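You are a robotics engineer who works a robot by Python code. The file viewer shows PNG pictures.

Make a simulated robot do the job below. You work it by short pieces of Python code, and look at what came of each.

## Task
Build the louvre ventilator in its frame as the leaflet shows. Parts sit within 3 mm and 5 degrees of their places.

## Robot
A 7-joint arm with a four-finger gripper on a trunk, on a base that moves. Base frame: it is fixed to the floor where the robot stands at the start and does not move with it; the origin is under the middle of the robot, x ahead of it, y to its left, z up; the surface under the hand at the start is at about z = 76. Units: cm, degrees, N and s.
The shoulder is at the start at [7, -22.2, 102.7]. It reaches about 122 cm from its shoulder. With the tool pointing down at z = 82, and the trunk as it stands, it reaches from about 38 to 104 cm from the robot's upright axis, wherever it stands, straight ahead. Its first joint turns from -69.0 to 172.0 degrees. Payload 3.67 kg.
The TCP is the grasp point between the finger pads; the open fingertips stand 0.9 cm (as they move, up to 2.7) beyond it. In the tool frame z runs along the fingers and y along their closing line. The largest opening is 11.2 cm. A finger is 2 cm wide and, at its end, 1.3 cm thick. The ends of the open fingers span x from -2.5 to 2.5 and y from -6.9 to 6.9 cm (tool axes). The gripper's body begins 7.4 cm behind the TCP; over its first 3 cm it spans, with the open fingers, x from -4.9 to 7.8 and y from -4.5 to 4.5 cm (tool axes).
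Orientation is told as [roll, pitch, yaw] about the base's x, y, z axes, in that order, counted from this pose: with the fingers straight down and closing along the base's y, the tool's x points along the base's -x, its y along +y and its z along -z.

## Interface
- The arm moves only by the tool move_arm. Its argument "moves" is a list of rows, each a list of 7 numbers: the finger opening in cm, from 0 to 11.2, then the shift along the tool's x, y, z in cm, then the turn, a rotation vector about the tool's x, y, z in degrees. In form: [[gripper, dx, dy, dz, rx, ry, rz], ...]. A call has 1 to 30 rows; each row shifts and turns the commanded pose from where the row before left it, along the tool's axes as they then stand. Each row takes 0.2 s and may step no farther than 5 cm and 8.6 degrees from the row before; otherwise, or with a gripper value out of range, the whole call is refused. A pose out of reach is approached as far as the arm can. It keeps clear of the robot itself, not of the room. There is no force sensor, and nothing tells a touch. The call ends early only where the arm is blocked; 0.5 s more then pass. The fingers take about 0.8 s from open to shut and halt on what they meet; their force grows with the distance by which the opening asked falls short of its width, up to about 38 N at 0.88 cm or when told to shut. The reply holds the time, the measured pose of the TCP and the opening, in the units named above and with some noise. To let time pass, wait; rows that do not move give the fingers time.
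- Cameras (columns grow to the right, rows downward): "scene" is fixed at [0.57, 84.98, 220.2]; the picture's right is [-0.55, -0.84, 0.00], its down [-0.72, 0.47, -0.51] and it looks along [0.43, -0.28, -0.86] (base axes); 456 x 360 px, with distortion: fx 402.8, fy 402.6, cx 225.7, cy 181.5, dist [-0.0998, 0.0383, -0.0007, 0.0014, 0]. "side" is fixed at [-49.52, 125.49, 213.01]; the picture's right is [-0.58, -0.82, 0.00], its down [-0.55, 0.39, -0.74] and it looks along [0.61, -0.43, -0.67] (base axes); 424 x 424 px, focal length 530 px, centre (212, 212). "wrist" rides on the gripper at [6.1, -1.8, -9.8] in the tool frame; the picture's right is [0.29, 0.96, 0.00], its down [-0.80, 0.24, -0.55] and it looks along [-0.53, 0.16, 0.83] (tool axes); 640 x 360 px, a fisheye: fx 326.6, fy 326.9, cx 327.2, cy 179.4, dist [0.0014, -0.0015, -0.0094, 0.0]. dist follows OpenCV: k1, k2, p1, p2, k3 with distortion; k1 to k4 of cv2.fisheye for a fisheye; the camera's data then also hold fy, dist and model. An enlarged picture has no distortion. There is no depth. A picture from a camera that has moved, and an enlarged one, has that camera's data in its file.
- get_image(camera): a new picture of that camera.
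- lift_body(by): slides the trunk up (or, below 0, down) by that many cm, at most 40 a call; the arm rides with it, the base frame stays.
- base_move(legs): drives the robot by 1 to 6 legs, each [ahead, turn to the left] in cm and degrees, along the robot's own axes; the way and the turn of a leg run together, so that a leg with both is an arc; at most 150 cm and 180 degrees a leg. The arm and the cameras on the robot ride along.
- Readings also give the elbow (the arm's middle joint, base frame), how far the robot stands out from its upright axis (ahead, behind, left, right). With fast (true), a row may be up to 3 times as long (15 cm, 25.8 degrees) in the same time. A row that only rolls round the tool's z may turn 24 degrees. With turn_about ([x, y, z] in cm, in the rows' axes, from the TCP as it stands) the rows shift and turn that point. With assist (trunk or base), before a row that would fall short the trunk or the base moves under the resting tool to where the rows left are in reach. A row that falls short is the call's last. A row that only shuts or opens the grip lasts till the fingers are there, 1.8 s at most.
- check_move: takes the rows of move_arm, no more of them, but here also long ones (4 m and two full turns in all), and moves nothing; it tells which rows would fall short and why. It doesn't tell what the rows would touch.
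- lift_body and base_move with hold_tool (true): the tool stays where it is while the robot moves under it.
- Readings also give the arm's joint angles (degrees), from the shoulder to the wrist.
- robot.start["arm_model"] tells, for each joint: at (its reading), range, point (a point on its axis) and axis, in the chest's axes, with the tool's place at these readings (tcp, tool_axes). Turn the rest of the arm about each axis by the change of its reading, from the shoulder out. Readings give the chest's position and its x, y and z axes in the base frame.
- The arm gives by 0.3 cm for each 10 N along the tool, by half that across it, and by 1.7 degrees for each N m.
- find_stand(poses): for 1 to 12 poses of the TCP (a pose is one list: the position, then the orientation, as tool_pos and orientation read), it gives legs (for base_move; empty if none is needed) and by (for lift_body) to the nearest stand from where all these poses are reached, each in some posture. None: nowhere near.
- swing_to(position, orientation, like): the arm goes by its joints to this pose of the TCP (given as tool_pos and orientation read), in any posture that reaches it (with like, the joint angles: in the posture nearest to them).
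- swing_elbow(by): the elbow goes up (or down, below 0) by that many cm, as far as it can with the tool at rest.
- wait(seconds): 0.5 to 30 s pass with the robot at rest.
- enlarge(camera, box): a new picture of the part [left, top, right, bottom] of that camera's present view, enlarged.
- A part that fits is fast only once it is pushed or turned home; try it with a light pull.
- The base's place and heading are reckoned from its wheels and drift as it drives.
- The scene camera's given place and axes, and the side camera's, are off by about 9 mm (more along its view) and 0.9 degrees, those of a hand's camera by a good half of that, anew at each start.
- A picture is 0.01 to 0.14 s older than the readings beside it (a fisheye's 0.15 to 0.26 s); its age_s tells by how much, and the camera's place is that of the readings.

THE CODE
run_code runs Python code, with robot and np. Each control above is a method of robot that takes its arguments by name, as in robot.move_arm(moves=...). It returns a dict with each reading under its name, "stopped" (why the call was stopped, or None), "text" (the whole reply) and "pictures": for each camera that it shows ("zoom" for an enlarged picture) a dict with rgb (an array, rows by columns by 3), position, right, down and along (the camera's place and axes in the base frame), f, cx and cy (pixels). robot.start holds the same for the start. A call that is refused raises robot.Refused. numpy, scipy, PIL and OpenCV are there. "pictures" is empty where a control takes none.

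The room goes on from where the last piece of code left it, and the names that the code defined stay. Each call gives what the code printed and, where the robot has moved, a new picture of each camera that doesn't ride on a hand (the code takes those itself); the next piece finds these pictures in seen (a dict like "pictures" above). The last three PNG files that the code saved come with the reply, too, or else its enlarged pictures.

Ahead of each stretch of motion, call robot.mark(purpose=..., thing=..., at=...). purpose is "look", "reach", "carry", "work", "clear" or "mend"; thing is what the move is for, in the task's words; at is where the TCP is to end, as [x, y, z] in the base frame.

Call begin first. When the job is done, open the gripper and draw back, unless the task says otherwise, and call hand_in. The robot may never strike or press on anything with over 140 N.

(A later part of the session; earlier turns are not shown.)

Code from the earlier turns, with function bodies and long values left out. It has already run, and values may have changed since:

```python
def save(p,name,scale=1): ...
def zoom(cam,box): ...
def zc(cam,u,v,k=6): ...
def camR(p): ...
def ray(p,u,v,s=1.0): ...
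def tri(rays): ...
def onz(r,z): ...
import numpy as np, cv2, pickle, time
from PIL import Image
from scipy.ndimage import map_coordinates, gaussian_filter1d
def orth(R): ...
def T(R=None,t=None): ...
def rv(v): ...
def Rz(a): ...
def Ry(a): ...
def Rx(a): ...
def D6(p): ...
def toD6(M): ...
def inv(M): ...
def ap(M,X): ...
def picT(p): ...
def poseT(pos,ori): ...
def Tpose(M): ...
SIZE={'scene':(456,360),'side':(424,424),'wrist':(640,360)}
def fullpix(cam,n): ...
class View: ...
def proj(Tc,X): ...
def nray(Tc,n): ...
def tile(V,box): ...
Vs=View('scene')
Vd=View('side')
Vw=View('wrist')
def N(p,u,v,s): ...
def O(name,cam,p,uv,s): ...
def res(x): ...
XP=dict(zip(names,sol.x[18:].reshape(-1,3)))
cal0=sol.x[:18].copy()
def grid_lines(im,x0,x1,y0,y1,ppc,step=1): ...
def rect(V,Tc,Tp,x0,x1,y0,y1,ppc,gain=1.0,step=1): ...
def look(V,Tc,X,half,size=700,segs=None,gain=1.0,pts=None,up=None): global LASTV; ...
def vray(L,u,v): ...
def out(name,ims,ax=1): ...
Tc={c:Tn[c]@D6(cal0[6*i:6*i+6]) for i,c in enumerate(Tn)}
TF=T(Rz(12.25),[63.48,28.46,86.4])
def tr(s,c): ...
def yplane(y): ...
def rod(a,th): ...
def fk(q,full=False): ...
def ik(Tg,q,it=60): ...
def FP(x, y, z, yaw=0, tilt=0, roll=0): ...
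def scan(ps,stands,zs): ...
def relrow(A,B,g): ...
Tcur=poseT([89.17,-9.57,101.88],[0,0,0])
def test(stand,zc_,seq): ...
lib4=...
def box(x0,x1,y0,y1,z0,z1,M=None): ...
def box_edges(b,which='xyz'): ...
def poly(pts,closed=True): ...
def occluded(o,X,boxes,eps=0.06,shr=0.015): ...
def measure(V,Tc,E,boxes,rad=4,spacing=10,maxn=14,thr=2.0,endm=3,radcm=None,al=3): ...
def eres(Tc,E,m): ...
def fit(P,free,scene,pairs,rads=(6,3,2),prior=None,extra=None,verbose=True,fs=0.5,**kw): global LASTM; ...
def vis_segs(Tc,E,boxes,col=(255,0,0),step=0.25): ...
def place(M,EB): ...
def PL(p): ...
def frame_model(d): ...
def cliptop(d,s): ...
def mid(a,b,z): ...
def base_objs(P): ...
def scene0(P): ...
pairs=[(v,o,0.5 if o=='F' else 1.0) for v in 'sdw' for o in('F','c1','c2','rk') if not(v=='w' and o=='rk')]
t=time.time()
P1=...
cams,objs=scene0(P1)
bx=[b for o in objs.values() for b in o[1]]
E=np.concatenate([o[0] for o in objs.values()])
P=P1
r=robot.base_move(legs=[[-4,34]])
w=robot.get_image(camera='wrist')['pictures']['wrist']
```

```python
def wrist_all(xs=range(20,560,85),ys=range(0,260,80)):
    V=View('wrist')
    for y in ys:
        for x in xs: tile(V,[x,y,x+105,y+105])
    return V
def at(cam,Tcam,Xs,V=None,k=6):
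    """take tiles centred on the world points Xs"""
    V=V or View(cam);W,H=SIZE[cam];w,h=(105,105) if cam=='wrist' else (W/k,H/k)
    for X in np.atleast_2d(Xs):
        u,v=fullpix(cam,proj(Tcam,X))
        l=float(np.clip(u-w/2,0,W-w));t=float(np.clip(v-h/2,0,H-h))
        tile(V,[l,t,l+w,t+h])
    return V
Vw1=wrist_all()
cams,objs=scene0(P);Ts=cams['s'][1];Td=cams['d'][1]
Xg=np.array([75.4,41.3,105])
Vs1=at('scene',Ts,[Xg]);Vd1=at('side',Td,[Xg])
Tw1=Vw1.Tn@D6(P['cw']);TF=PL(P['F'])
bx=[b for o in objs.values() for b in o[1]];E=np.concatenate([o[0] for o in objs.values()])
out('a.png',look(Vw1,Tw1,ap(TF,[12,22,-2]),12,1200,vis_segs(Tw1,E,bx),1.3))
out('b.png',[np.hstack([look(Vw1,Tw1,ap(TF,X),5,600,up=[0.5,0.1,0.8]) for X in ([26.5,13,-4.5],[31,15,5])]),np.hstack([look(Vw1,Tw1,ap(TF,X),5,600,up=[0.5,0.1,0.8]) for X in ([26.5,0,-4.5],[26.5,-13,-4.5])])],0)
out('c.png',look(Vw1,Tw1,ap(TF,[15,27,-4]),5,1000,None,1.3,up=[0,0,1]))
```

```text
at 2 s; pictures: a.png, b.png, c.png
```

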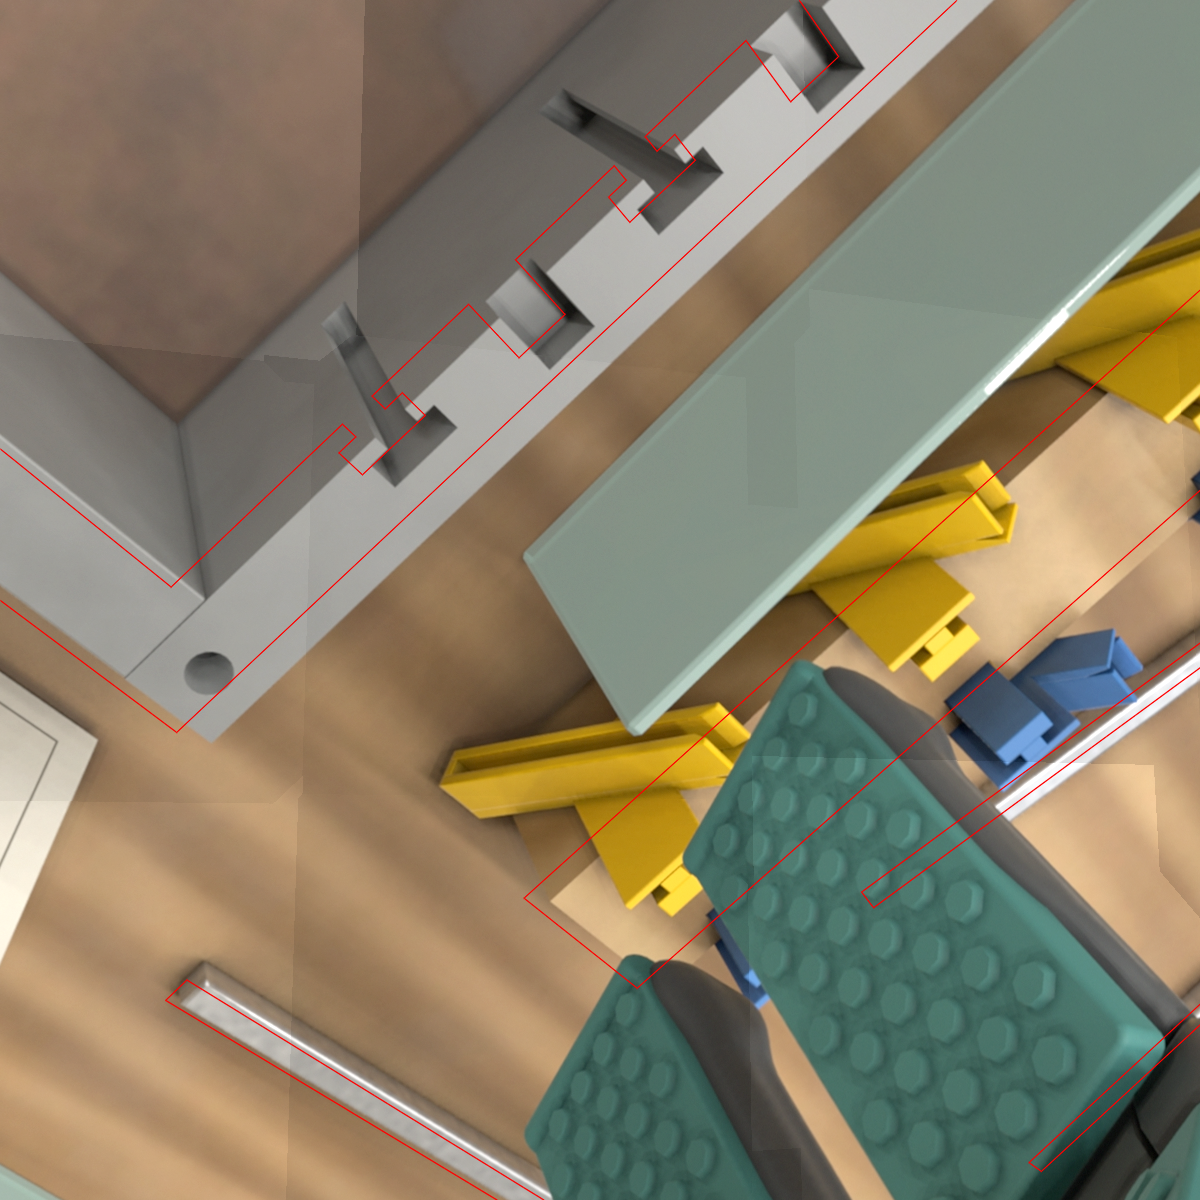

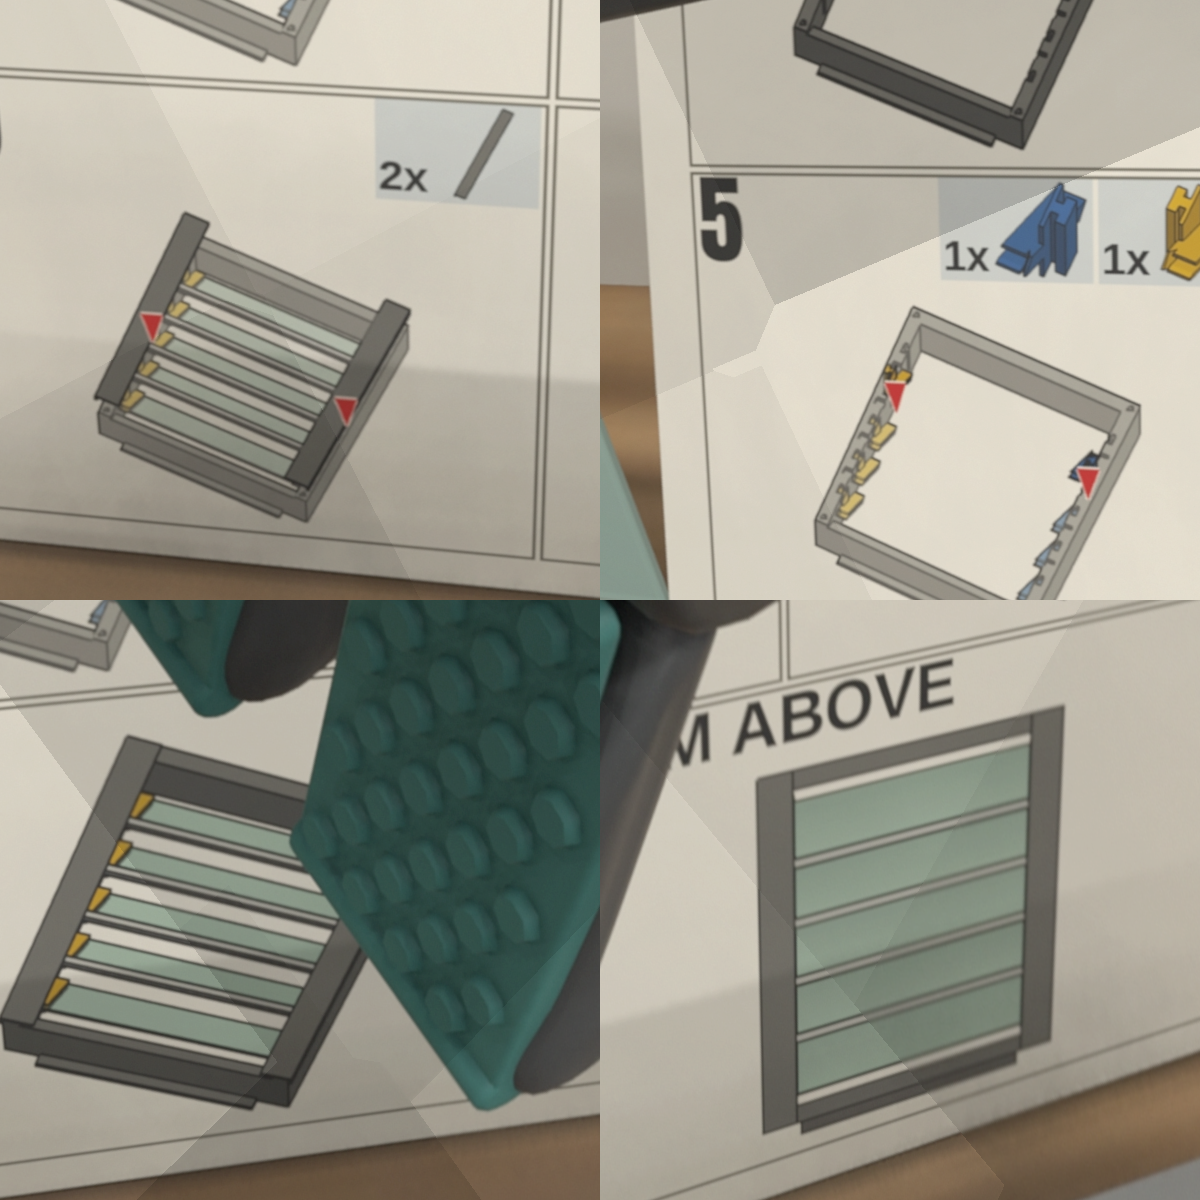

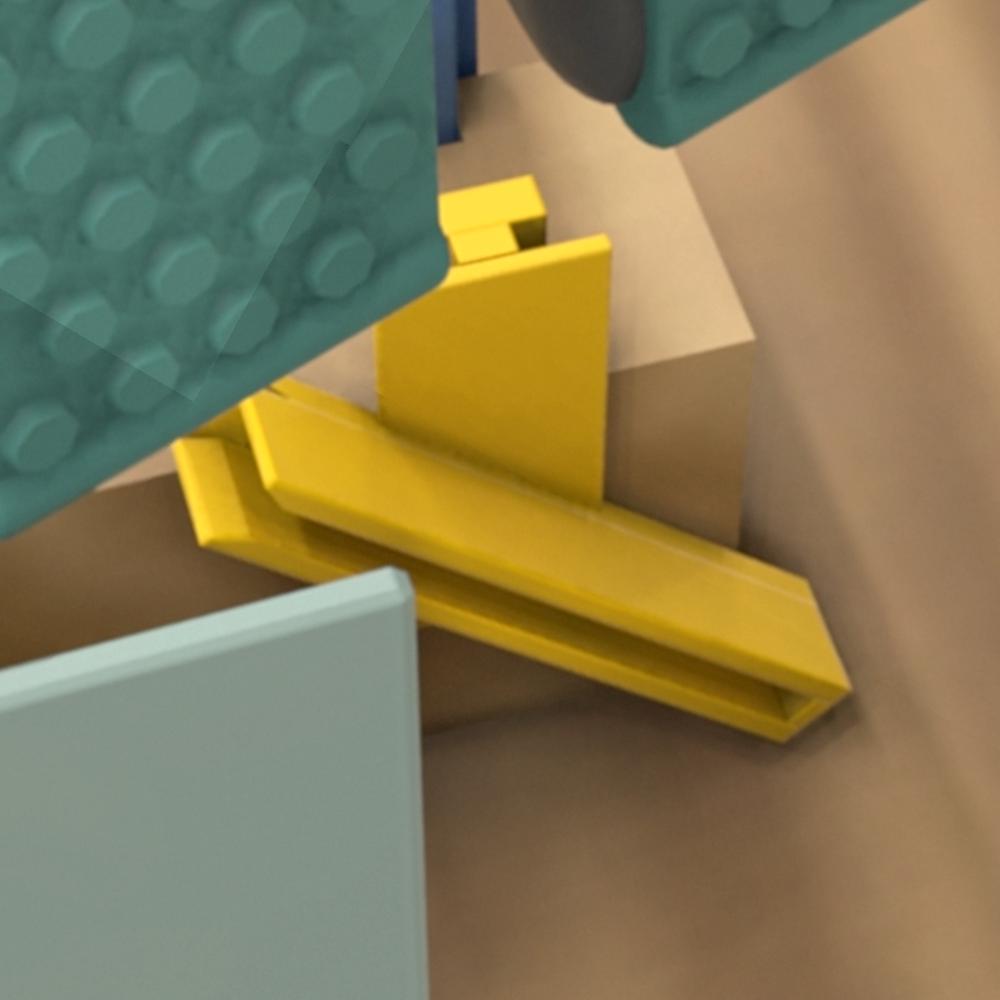

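```python
lib5=r'''
Mnom=T(orth(np.array([[0.2882,0.9576,0],[-0.7968,0.2398,-0.5547],[-0.5311,0.1599,0.8321]]).T),[6.12,-1.8,-9.74])
def toolT(V): return V.Tn@inv(Mnom)
SQ=np.sqrt(.5)
def clip_model(d,c,s,full=True):
    """origin: top centre of the T-head; s=+1 yellow (rail to +y), -1 blue"""
    hx,hy,nx,py0,py1,px=d; H,n0,s0,s1,g,t,yo,fl,fo,wb=c
    E=cliptop(d,s)
    for a in(-1,1):
        for x,y in[(hx,hy),(hx,-hy),(px,-py0),(px,-py1)]: E.append(np.array([(a*x,s*y,0),(a*x,s*y,-H)]))
    E+=[np.array([(-px,-s*py1,-H),(px,-s*py1,-H)])]
    B=[box(-hx,hx,-hy,hy,-H,0),box(-nx,nx,-s*hy,-s*py0,-H,0),box(-px,px,-s*py0,-s*py1,-H,0)]
    M=T(np.array([[SQ,0,SQ],[0,1,0],[-SQ,0,SQ]]))@T(None,[0,0,n0])   # x: down the slope, z: normal
    y0=-s*py1;y1=-s*yo;yb=-s*wb
    Ec=[]
    for a in(-1,1):
        o=a*(g+t);i=a*g
        Ec+=[[(s0+fl,y1,o),(s1,y1,o)],[(s0+fl,y1,i),(s1-t,y1,i)],[(s0,y1,o+a*fo),(s0+fl,y1,o)],[(s0,y1,o+a*fo),(s0,yb,o+a*fo)],[(s1,y1,o),(s1,y0,o)],[(s0+fl,y0,o),(s1,y0,o)]]
        B.append(box(s0+fl,s1,y0,y1,i,o,M))
        B.append(box(-np.hypot(fl,fo),0,y0,y1,0,-a*t,M@T(Ry(a*np.degrees(np.arctan2(fo,fl))),[s0+fl,0,o])))
    Ec+=[[(s1,y1,-g-t),(s1,y1,g+t)],[(s1-t,y1,-g),(s1-t,y1,g)]]
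    B+=[box(s0,s1,y0,yb,-g-t,g+t,M),box(s1-t,s1,y0,y1,-g,g,M)]
    if full: E+=[ap(M,e) for e in Ec]
    return E,B
def rsil(b,r,o):
    """silhouette lines of a rounded box (core box b, radius r) seen from o"""
    B,h=b;ol=ap(inv(B),o);E=[]
    for e in box_edges((np.eye(4),h)):
        m=e.mean(0);k=np.argmax(np.abs(e[1]-e[0]));i,j=[q for q in range(3) if q!=k]
        v=ol-m;fi=v[i]*np.sign(m[i])>0;fj=v[j]*np.sign(m[j])>0
        if fi==fj: continue
        n=np.cross(e[1]-e[0],v);n/=np.linalg.norm(n)
        if n@m<0:n=-n
        E.append((ap(B,e+r*n),k,np.sign(m)))
    return E
def grip_model(w,tip,gd,o=None):
    xc,xh,th,ln,r=gd;E=[];B=[]
    for a in(-1,1):
        for s in(-1,1):
            B+=[box(a*xc-xh+.05,a*xc+xh-.05,s*(w/2+.05),s*(w/2+th),tip-ln,tip-.05),box(a*xc-xh+.1,a*xc+xh-.1,s*(w/2+th),s*(w/2+1.3),tip-ln-1.2,tip-.25)]
            p0=np.array([0,s*2.2,-7.0]);p1=np.array([0,s*(w/2+.85),tip-ln-.4]);d=p1-p0
            B.append(box(a*xc-1.05,a*xc+1.05,-.95,.95,-1,np.linalg.norm(d)+.3,T(Rx(-np.degrees(np.arctan2(d[1],d[2]))),p0)))
            if o is not None:
                for e,k,sg in rsil(box(a*xc-xh+r,a*xc+xh-r,s*(w/2+r),s*(w/2+th-r),tip-ln+r,tip-r),r,o):
                    if k!=1 and sg[1]*s<0: E.append(e)
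    B+=[box(-3.2,3.2,-4.4,4.4,-14,-7.3),box(-4,4,-4,4,-27,-14),box(5.2,8,-3.3,-.3,-13,-10.3)]
    return E,B
'''
open('lib5.py','w').write(lib5); exec(lib5)
P.update(od=np.zeros(3),cd_=[.7,.25,.3,.65,.85,1.2],cc=[5.55,-2.5,-1.6,7.1,.27,.2,2.25,.8,.15,1.05],rkc=[0,7.78,28.3,31.63,-1.75],gd=[1.5,1.0,.35,3.9,.1],w=11.2,tip=.9)
def OD(p): return T(Rz(p[2]),[p[0],p[1],0])
def rack_clips(P,ys=range(5),bs=range(5)):
    TF=PL(P['F']);x0,pt,yy,yb,z=P['rkc'];o={}
    for nm,s,y,ks in(('Y',1,yy,ys),('B',-1,yb,bs)):
        m=clip_model(P['cd_'],P['cc'],s)
        for i in ks:o[nm+str(i)]=place(TF@T(None,[x0+(i-2)*pt,y,z]),m)
    return o
def scene1(P):
    O=OD(P['od'])
    cams={'s':(Vs,Vs.Tn@D6(P['cs'])),'d':(Vd,Vd.Tn@D6(P['cd'])),'w':(Vw,Vw.Tn@D6(P['cw'])),'w1':(Vw1,O@Vw1.Tn@D6(P['cw'])),'s1':(Vs1,Vs.Tn@D6(P['cs'])),'d1':(Vd1,Vd.Tn@D6(P['cd']))}
    o=base_objs(P);o.update(rack_clips(P))
    o['E']=place(PL(P['F'])@T(Rz(2.1),[-.9,23.2,0]),([],[box(-14.4,14.4,-.25,.25,-9.9,-1.2)]))
    for v in cams:
        G=O@toolT(Vw1) if '1' in v else toolT(Vw)
        o['G'+v+'@'+v]=place(G,grip_model(P['w'],P['tip'],P['gd'],ap(inv(G),cams[v][1][:3,3])))
    return cams,o
def overlay(scene,P,v,X,half,size=700,gain=1.3,only=None,up=None):
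    cams,objs=scene(P);ob={k:o for k,o in objs.items() if '@' not in k or v in k.split('@')[1].split(',')}
    E=np.concatenate([o[0] for k,o in ob.items() if only is None or k.split('@')[0] in only]);bx=[b for o in ob.values() for b in o[1]]
    return look(*cams[v],X,half,size,vis_segs(cams[v][1],E,bx),gain,up=up)
P=fit(P,dict(od=[2,2,1]),scene1,[('w1','F')],rads=(60,30,10,4))
G1=OD(P['od'])@toolT(Vw1)
out('a.png',[np.hstack([overlay(scene1,P,'w1',ap(G1,[0,s*5.6,-.5]),4.5) for s in(-1,1)]),np.hstack([overlay(scene1,P,v,ap(G1,[0,0,-2]),8,gain=2) for v in('s1','d1')])],0)
out('b.png',[np.hstack([overlay(scene1,P,'w1',ap(TF,X),4.5,up=[0,0,1]) for X in([15,27,-4],[7,27,-3])]),np.hstack([overlay(scene1,P,v,ap(TF,[-15.5,32,-4]),5.5,gain=2) for v in('s','d')])],0)
```

```text
w1/F:216:0.18
   od [-0.054  0.12  -0.493] +- [0.004 0.006 0.005]
at 2 s; pictures: a.png, b.png
```

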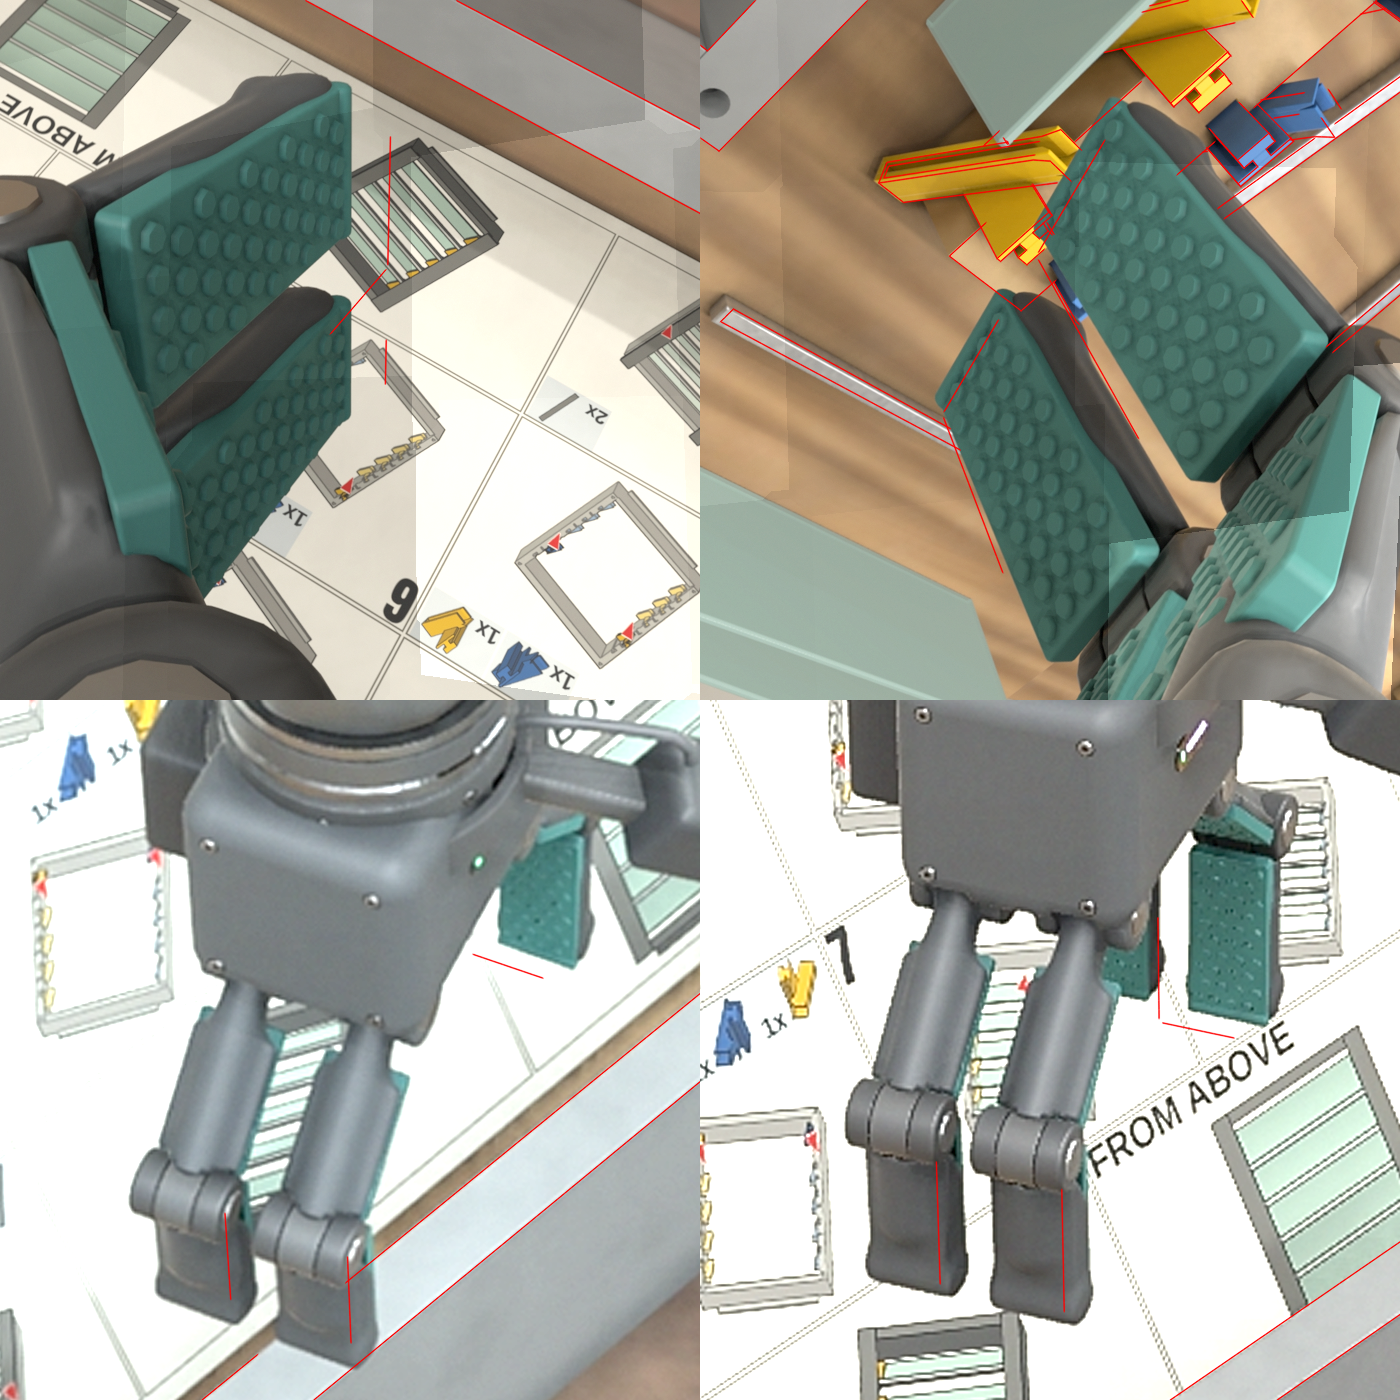

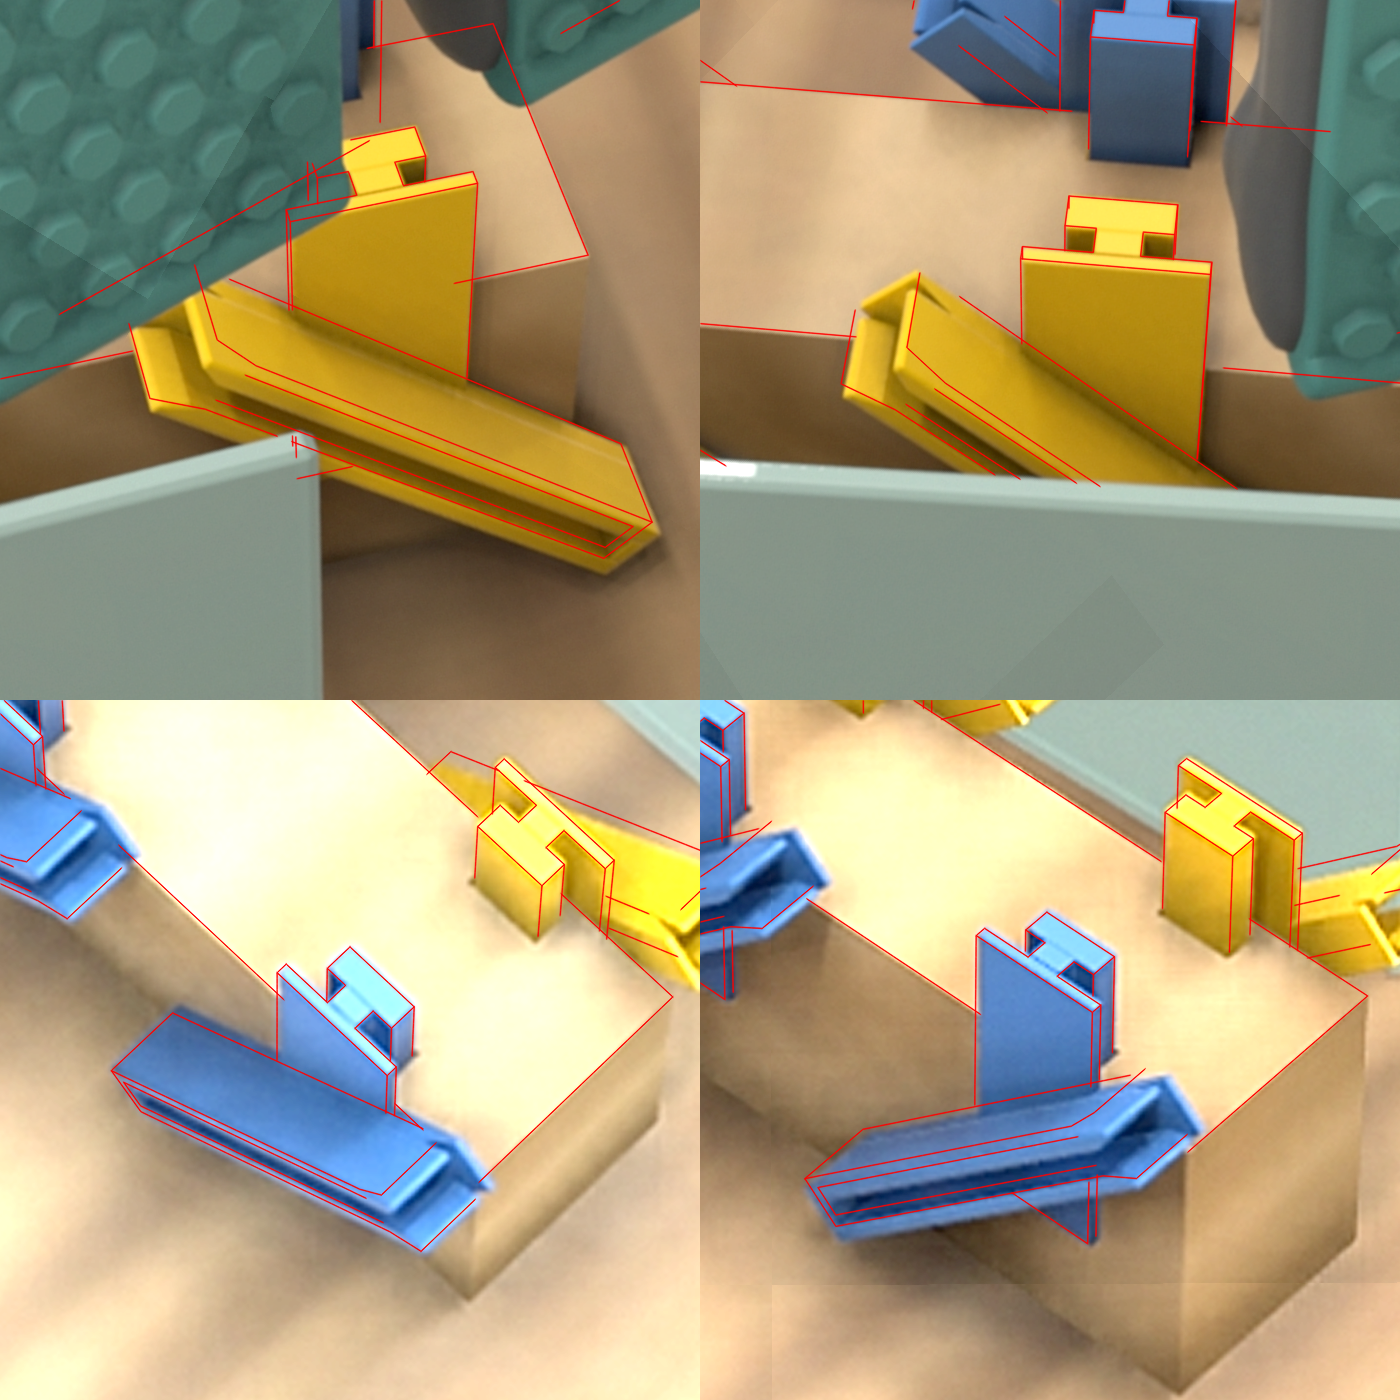

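```python
exec(lib5.replace("box(a*xc-1.05,a*xc+1.05,-.95,.95,-1,np.linalg.norm(d)+.3","box(a*xc-1.0,a*xc+1.0,-.8,.8,-1,np.linalg.norm(d)"))
def scene1(P):
    O=OD(P['od'])
    cams={'s':(Vs,Vs.Tn@D6(P['cs'])),'d':(Vd,Vd.Tn@D6(P['cd'])),'w':(Vw,Vw.Tn@D6(P['cw'])),'w1':(Vw1,O@Vw1.Tn@D6(P['cw'])),'s1':(Vs1,Vs.Tn@D6(P['cs'])),'d1':(Vd1,Vd.Tn@D6(P['cd']))}
    o=base_objs(P);o.update(rack_clips(P))
    o['E']=place(PL(P['F'])@T(Rz(2.1),[-.9,23.2,0]),([],[box(-14.6,14.6,-.3,.3,-9.9,-1.0)]))
    for v in cams:
        G=(O@toolT(Vw1) if '1' in v else toolT(Vw))@D6(P['ct'])
        o['G'+v+'@'+v]=place(G,grip_model(P['w'],P['tip'],P['gd'],ap(inv(G),cams[v][1][:3,3])))
    return cams,o
P['ct']=np.array([.4,-.45,0,0,0,0.]);P['cc'][6]=2.42
gp=[(v,'G%s@%s'%(v,v),1.0) for v in('w','w1','s1','d1','s','d')]
P2=fit(P,dict(ct=[.5,.5,.5,.3,.3,.3]),scene1,gp[:2],rads=(25,12,5))
P2=fit(P2,dict(ct=[.5,.5,.5,.3,.3,.3],gd=[.1,.1,0,0,0]),scene1,gp,rads=(5,3))
P2=fit(P2,dict(cd_=.05,cc=.2,rkc=.2),scene1,[(v,o) for v in('s','d') for o in('Y0','B0','Y2','B2','Y4','B4')]+[('w1',o) for o in('Y4','Y3','Y2','B3')],rads=(5,3,2))
P=P2
G1=OD(P['od'])@toolT(Vw1)@D6(P['ct'])
out('a.png',[np.hstack([overlay(scene1,P,'w1',ap(G1,[0,s*5.6,-.5]),4.5) for s in(-1,1)]),np.hstack([overlay(scene1,P,v,ap(G1,[0,0,-2]),8,gain=2) for v in('s1','d1')])],0)
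out('b.png',[np.hstack([overlay(scene1,P,'w1',ap(TF,X),4.5,up=[0,0,1]) for X in([15,27,-4],[7,27,-3])]),np.hstack([overlay(scene1,P,v,ap(TF,[-15.5,32,-4]),5.5,gain=2) for v in('s','d')])],0)
```

```text
w/Gw:85:0.40 w1/Gw1:85:0.36
   ct [ 0.608 -0.436 -0.235  0.071 -0.218  0.256] +- [0.002 0.003 0.002 0.042 0.047 0.028]
w/Gw:86:0.49 w1/Gw1:86:0.40 s1/Gs1:5:0.70 d1/Gd1:14:0.68 s/Gs:8:0.58 d/Gd:13:0.46
   ct [ 0.549 -0.44  -0.234  0.013 -0.268  0.285] +- [0.009 0.003 0.002 0.042 0.05  0.029]
   gd [1.483 0.928 0.35  3.9   0.1  ] +- [0.002 0.009]
s/Y0:23:0.26 s/B0:43:0.24 s/Y2:17:0.22 s/B2:40:0.24 s/Y4:18:0.19 s/B4:34:0.14 d/Y0:22:0.23 d/B0:58:0.15 d/Y2:24:0.29 d/B2:55:0.18 d/Y4:25:0.25 d/B4:54:0.27 w1/Y4:98:0.55 w1/Y3:66:0.38 w1/Y2:72:0.64 w1/B3:57:0.32
   cd_ [0.699 0.261 0.305 0.648 0.852 1.182] +- [0.002 0.003 0.004 0.005 0.004 0.002]
   cc [ 5.652 -2.793 -1.372  7.524  0.23   0.312  2.187  0.823  0.028  1.05 ] +- [0.015 0.003 0.004 0.011 0.002 0.004 0.005 0.192 0.004 0.2  ]
   rkc [ 0.011  7.784 28.273 31.588 -1.748] +- [0.002 0.001 0.004 0.004 0.003]
at 2 s; pictures: a.png, b.png
```

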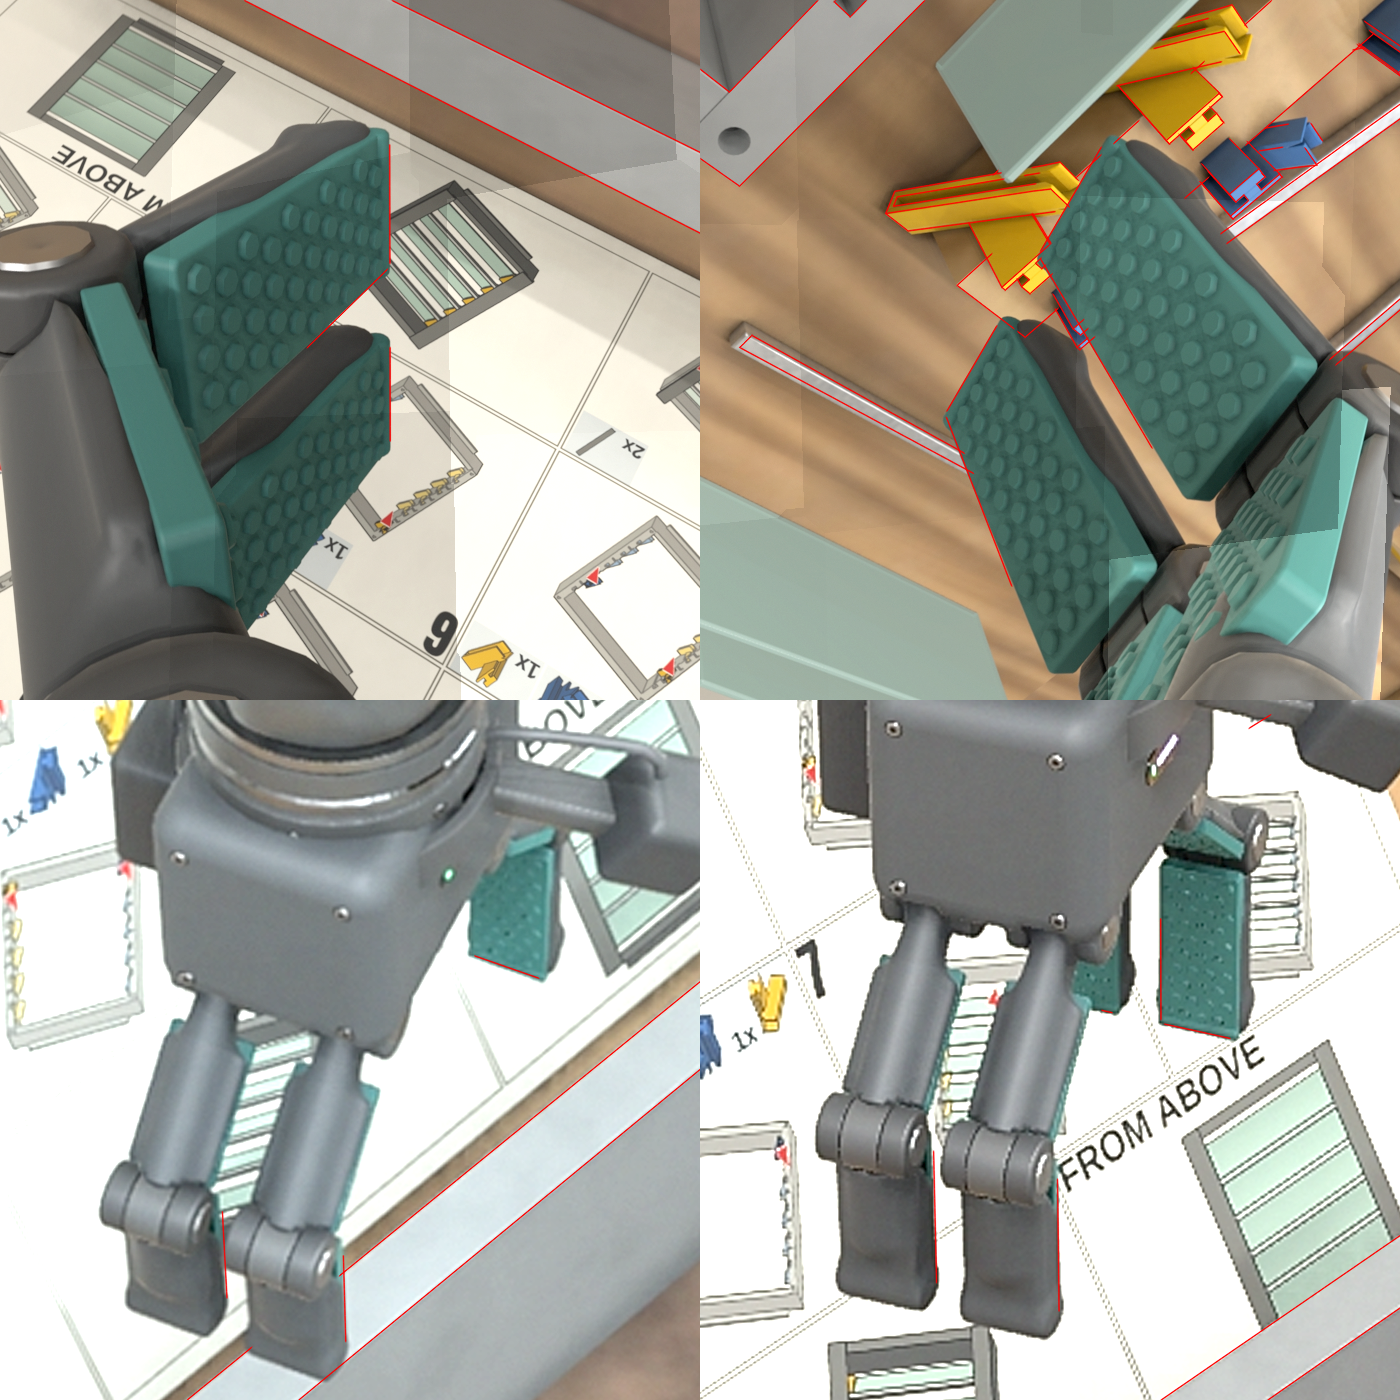

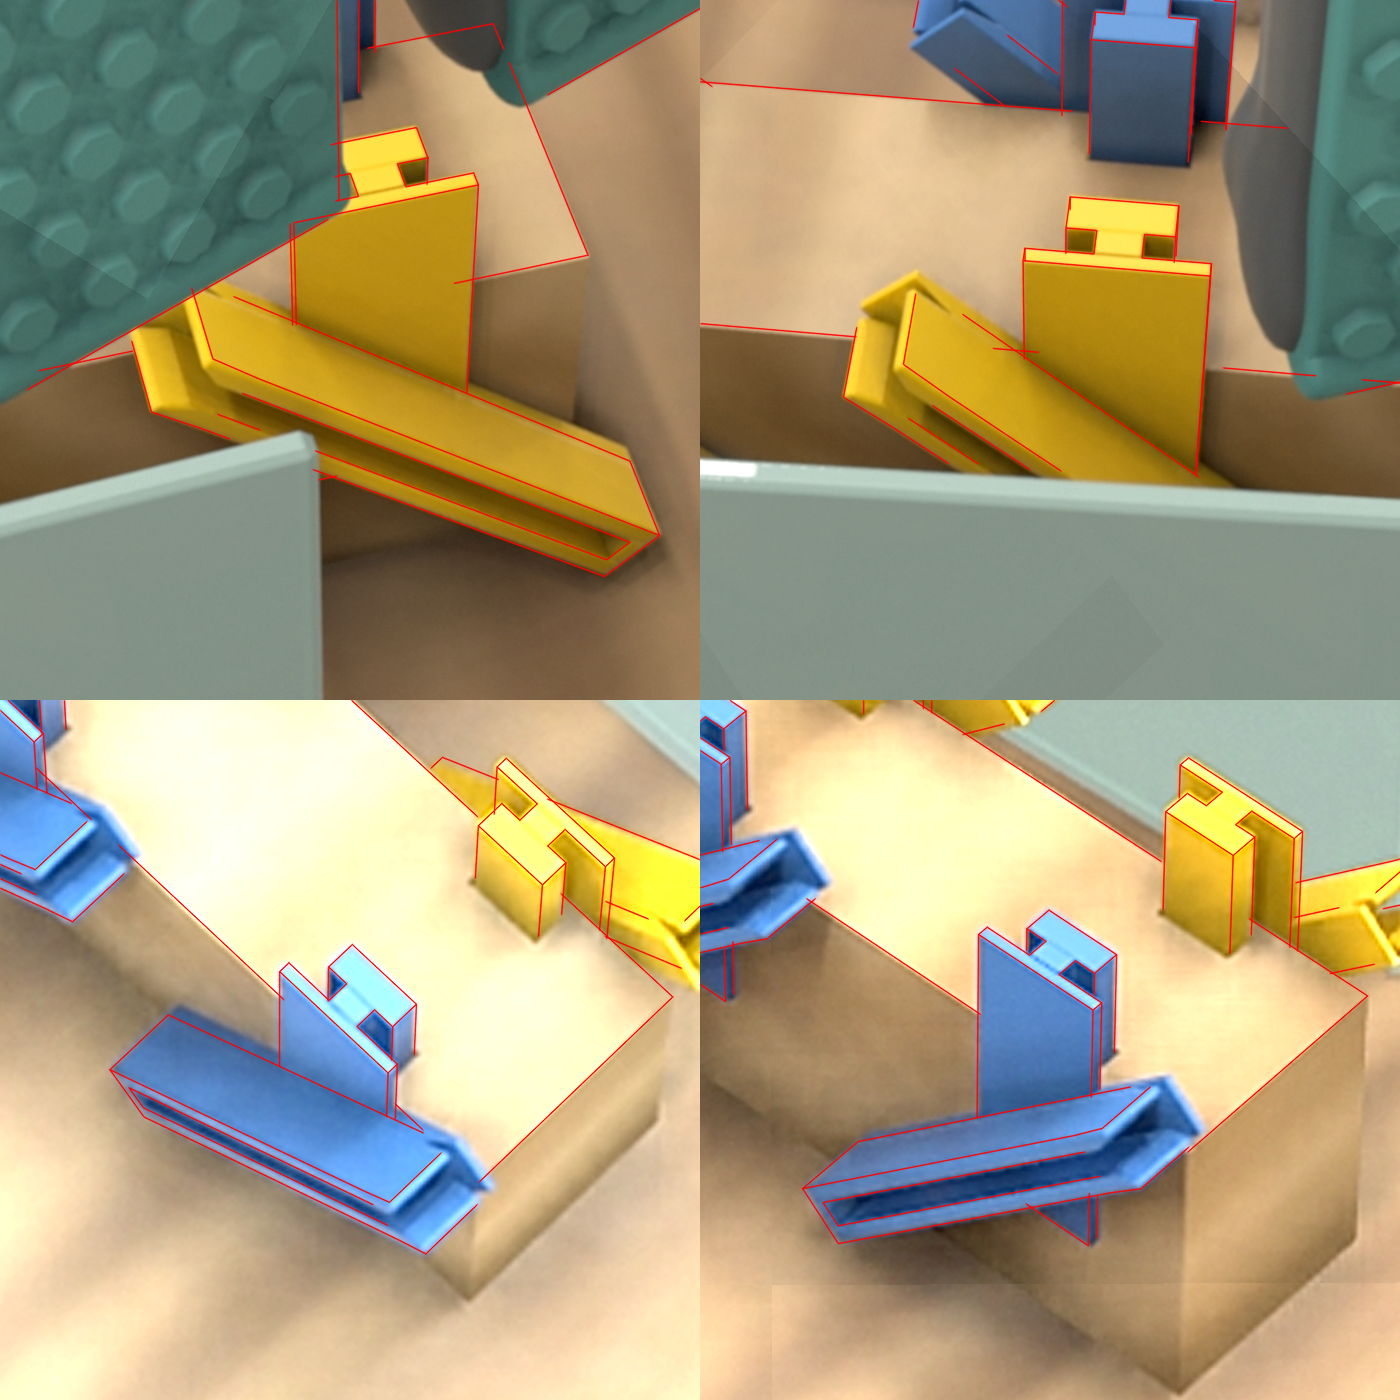

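```python
cams,objs=scene1(P);TF=PL(P['F'])
def chanplane(Tclip,y): return Tclip@T(np.array([[SQ,0,SQ],[0,1,0],[-SQ,0,SQ]]))@T(np.array([[1,0,0],[0,0,-1],[0,1,0.]]),[0,y,0])
x0,pt,yy,yb,z=P['rkc']
ims=[]
for v,i,y,s,g in(('w1',4,yy,1,1.2),('w1',3,yy,1,1.2),('d',2,yb,-1,2.5),('s',2,yb,-1,2.2)):
    ims.append(rect(*cams[v],chanplane(TF@T(None,[x0+(i-2)*pt,y,z]),-s*2.2),-2,8,-4,-1.6,140,g,0.5))
out('a.png',ims,0)
out('b.png',[look(*cams['w1'],ap(TF,[x0+pt-2.8,27,-3]),1.6,700,gain=1.1,up=[0,0,1]),look(*cams['w1'],ap(TF,[x0+2*pt+3.2,26.5,-8.5]),1.6,700,gain=1.1,up=[0,0,1])])
```

```text
at 2 s; pictures: a.png, b.png
```

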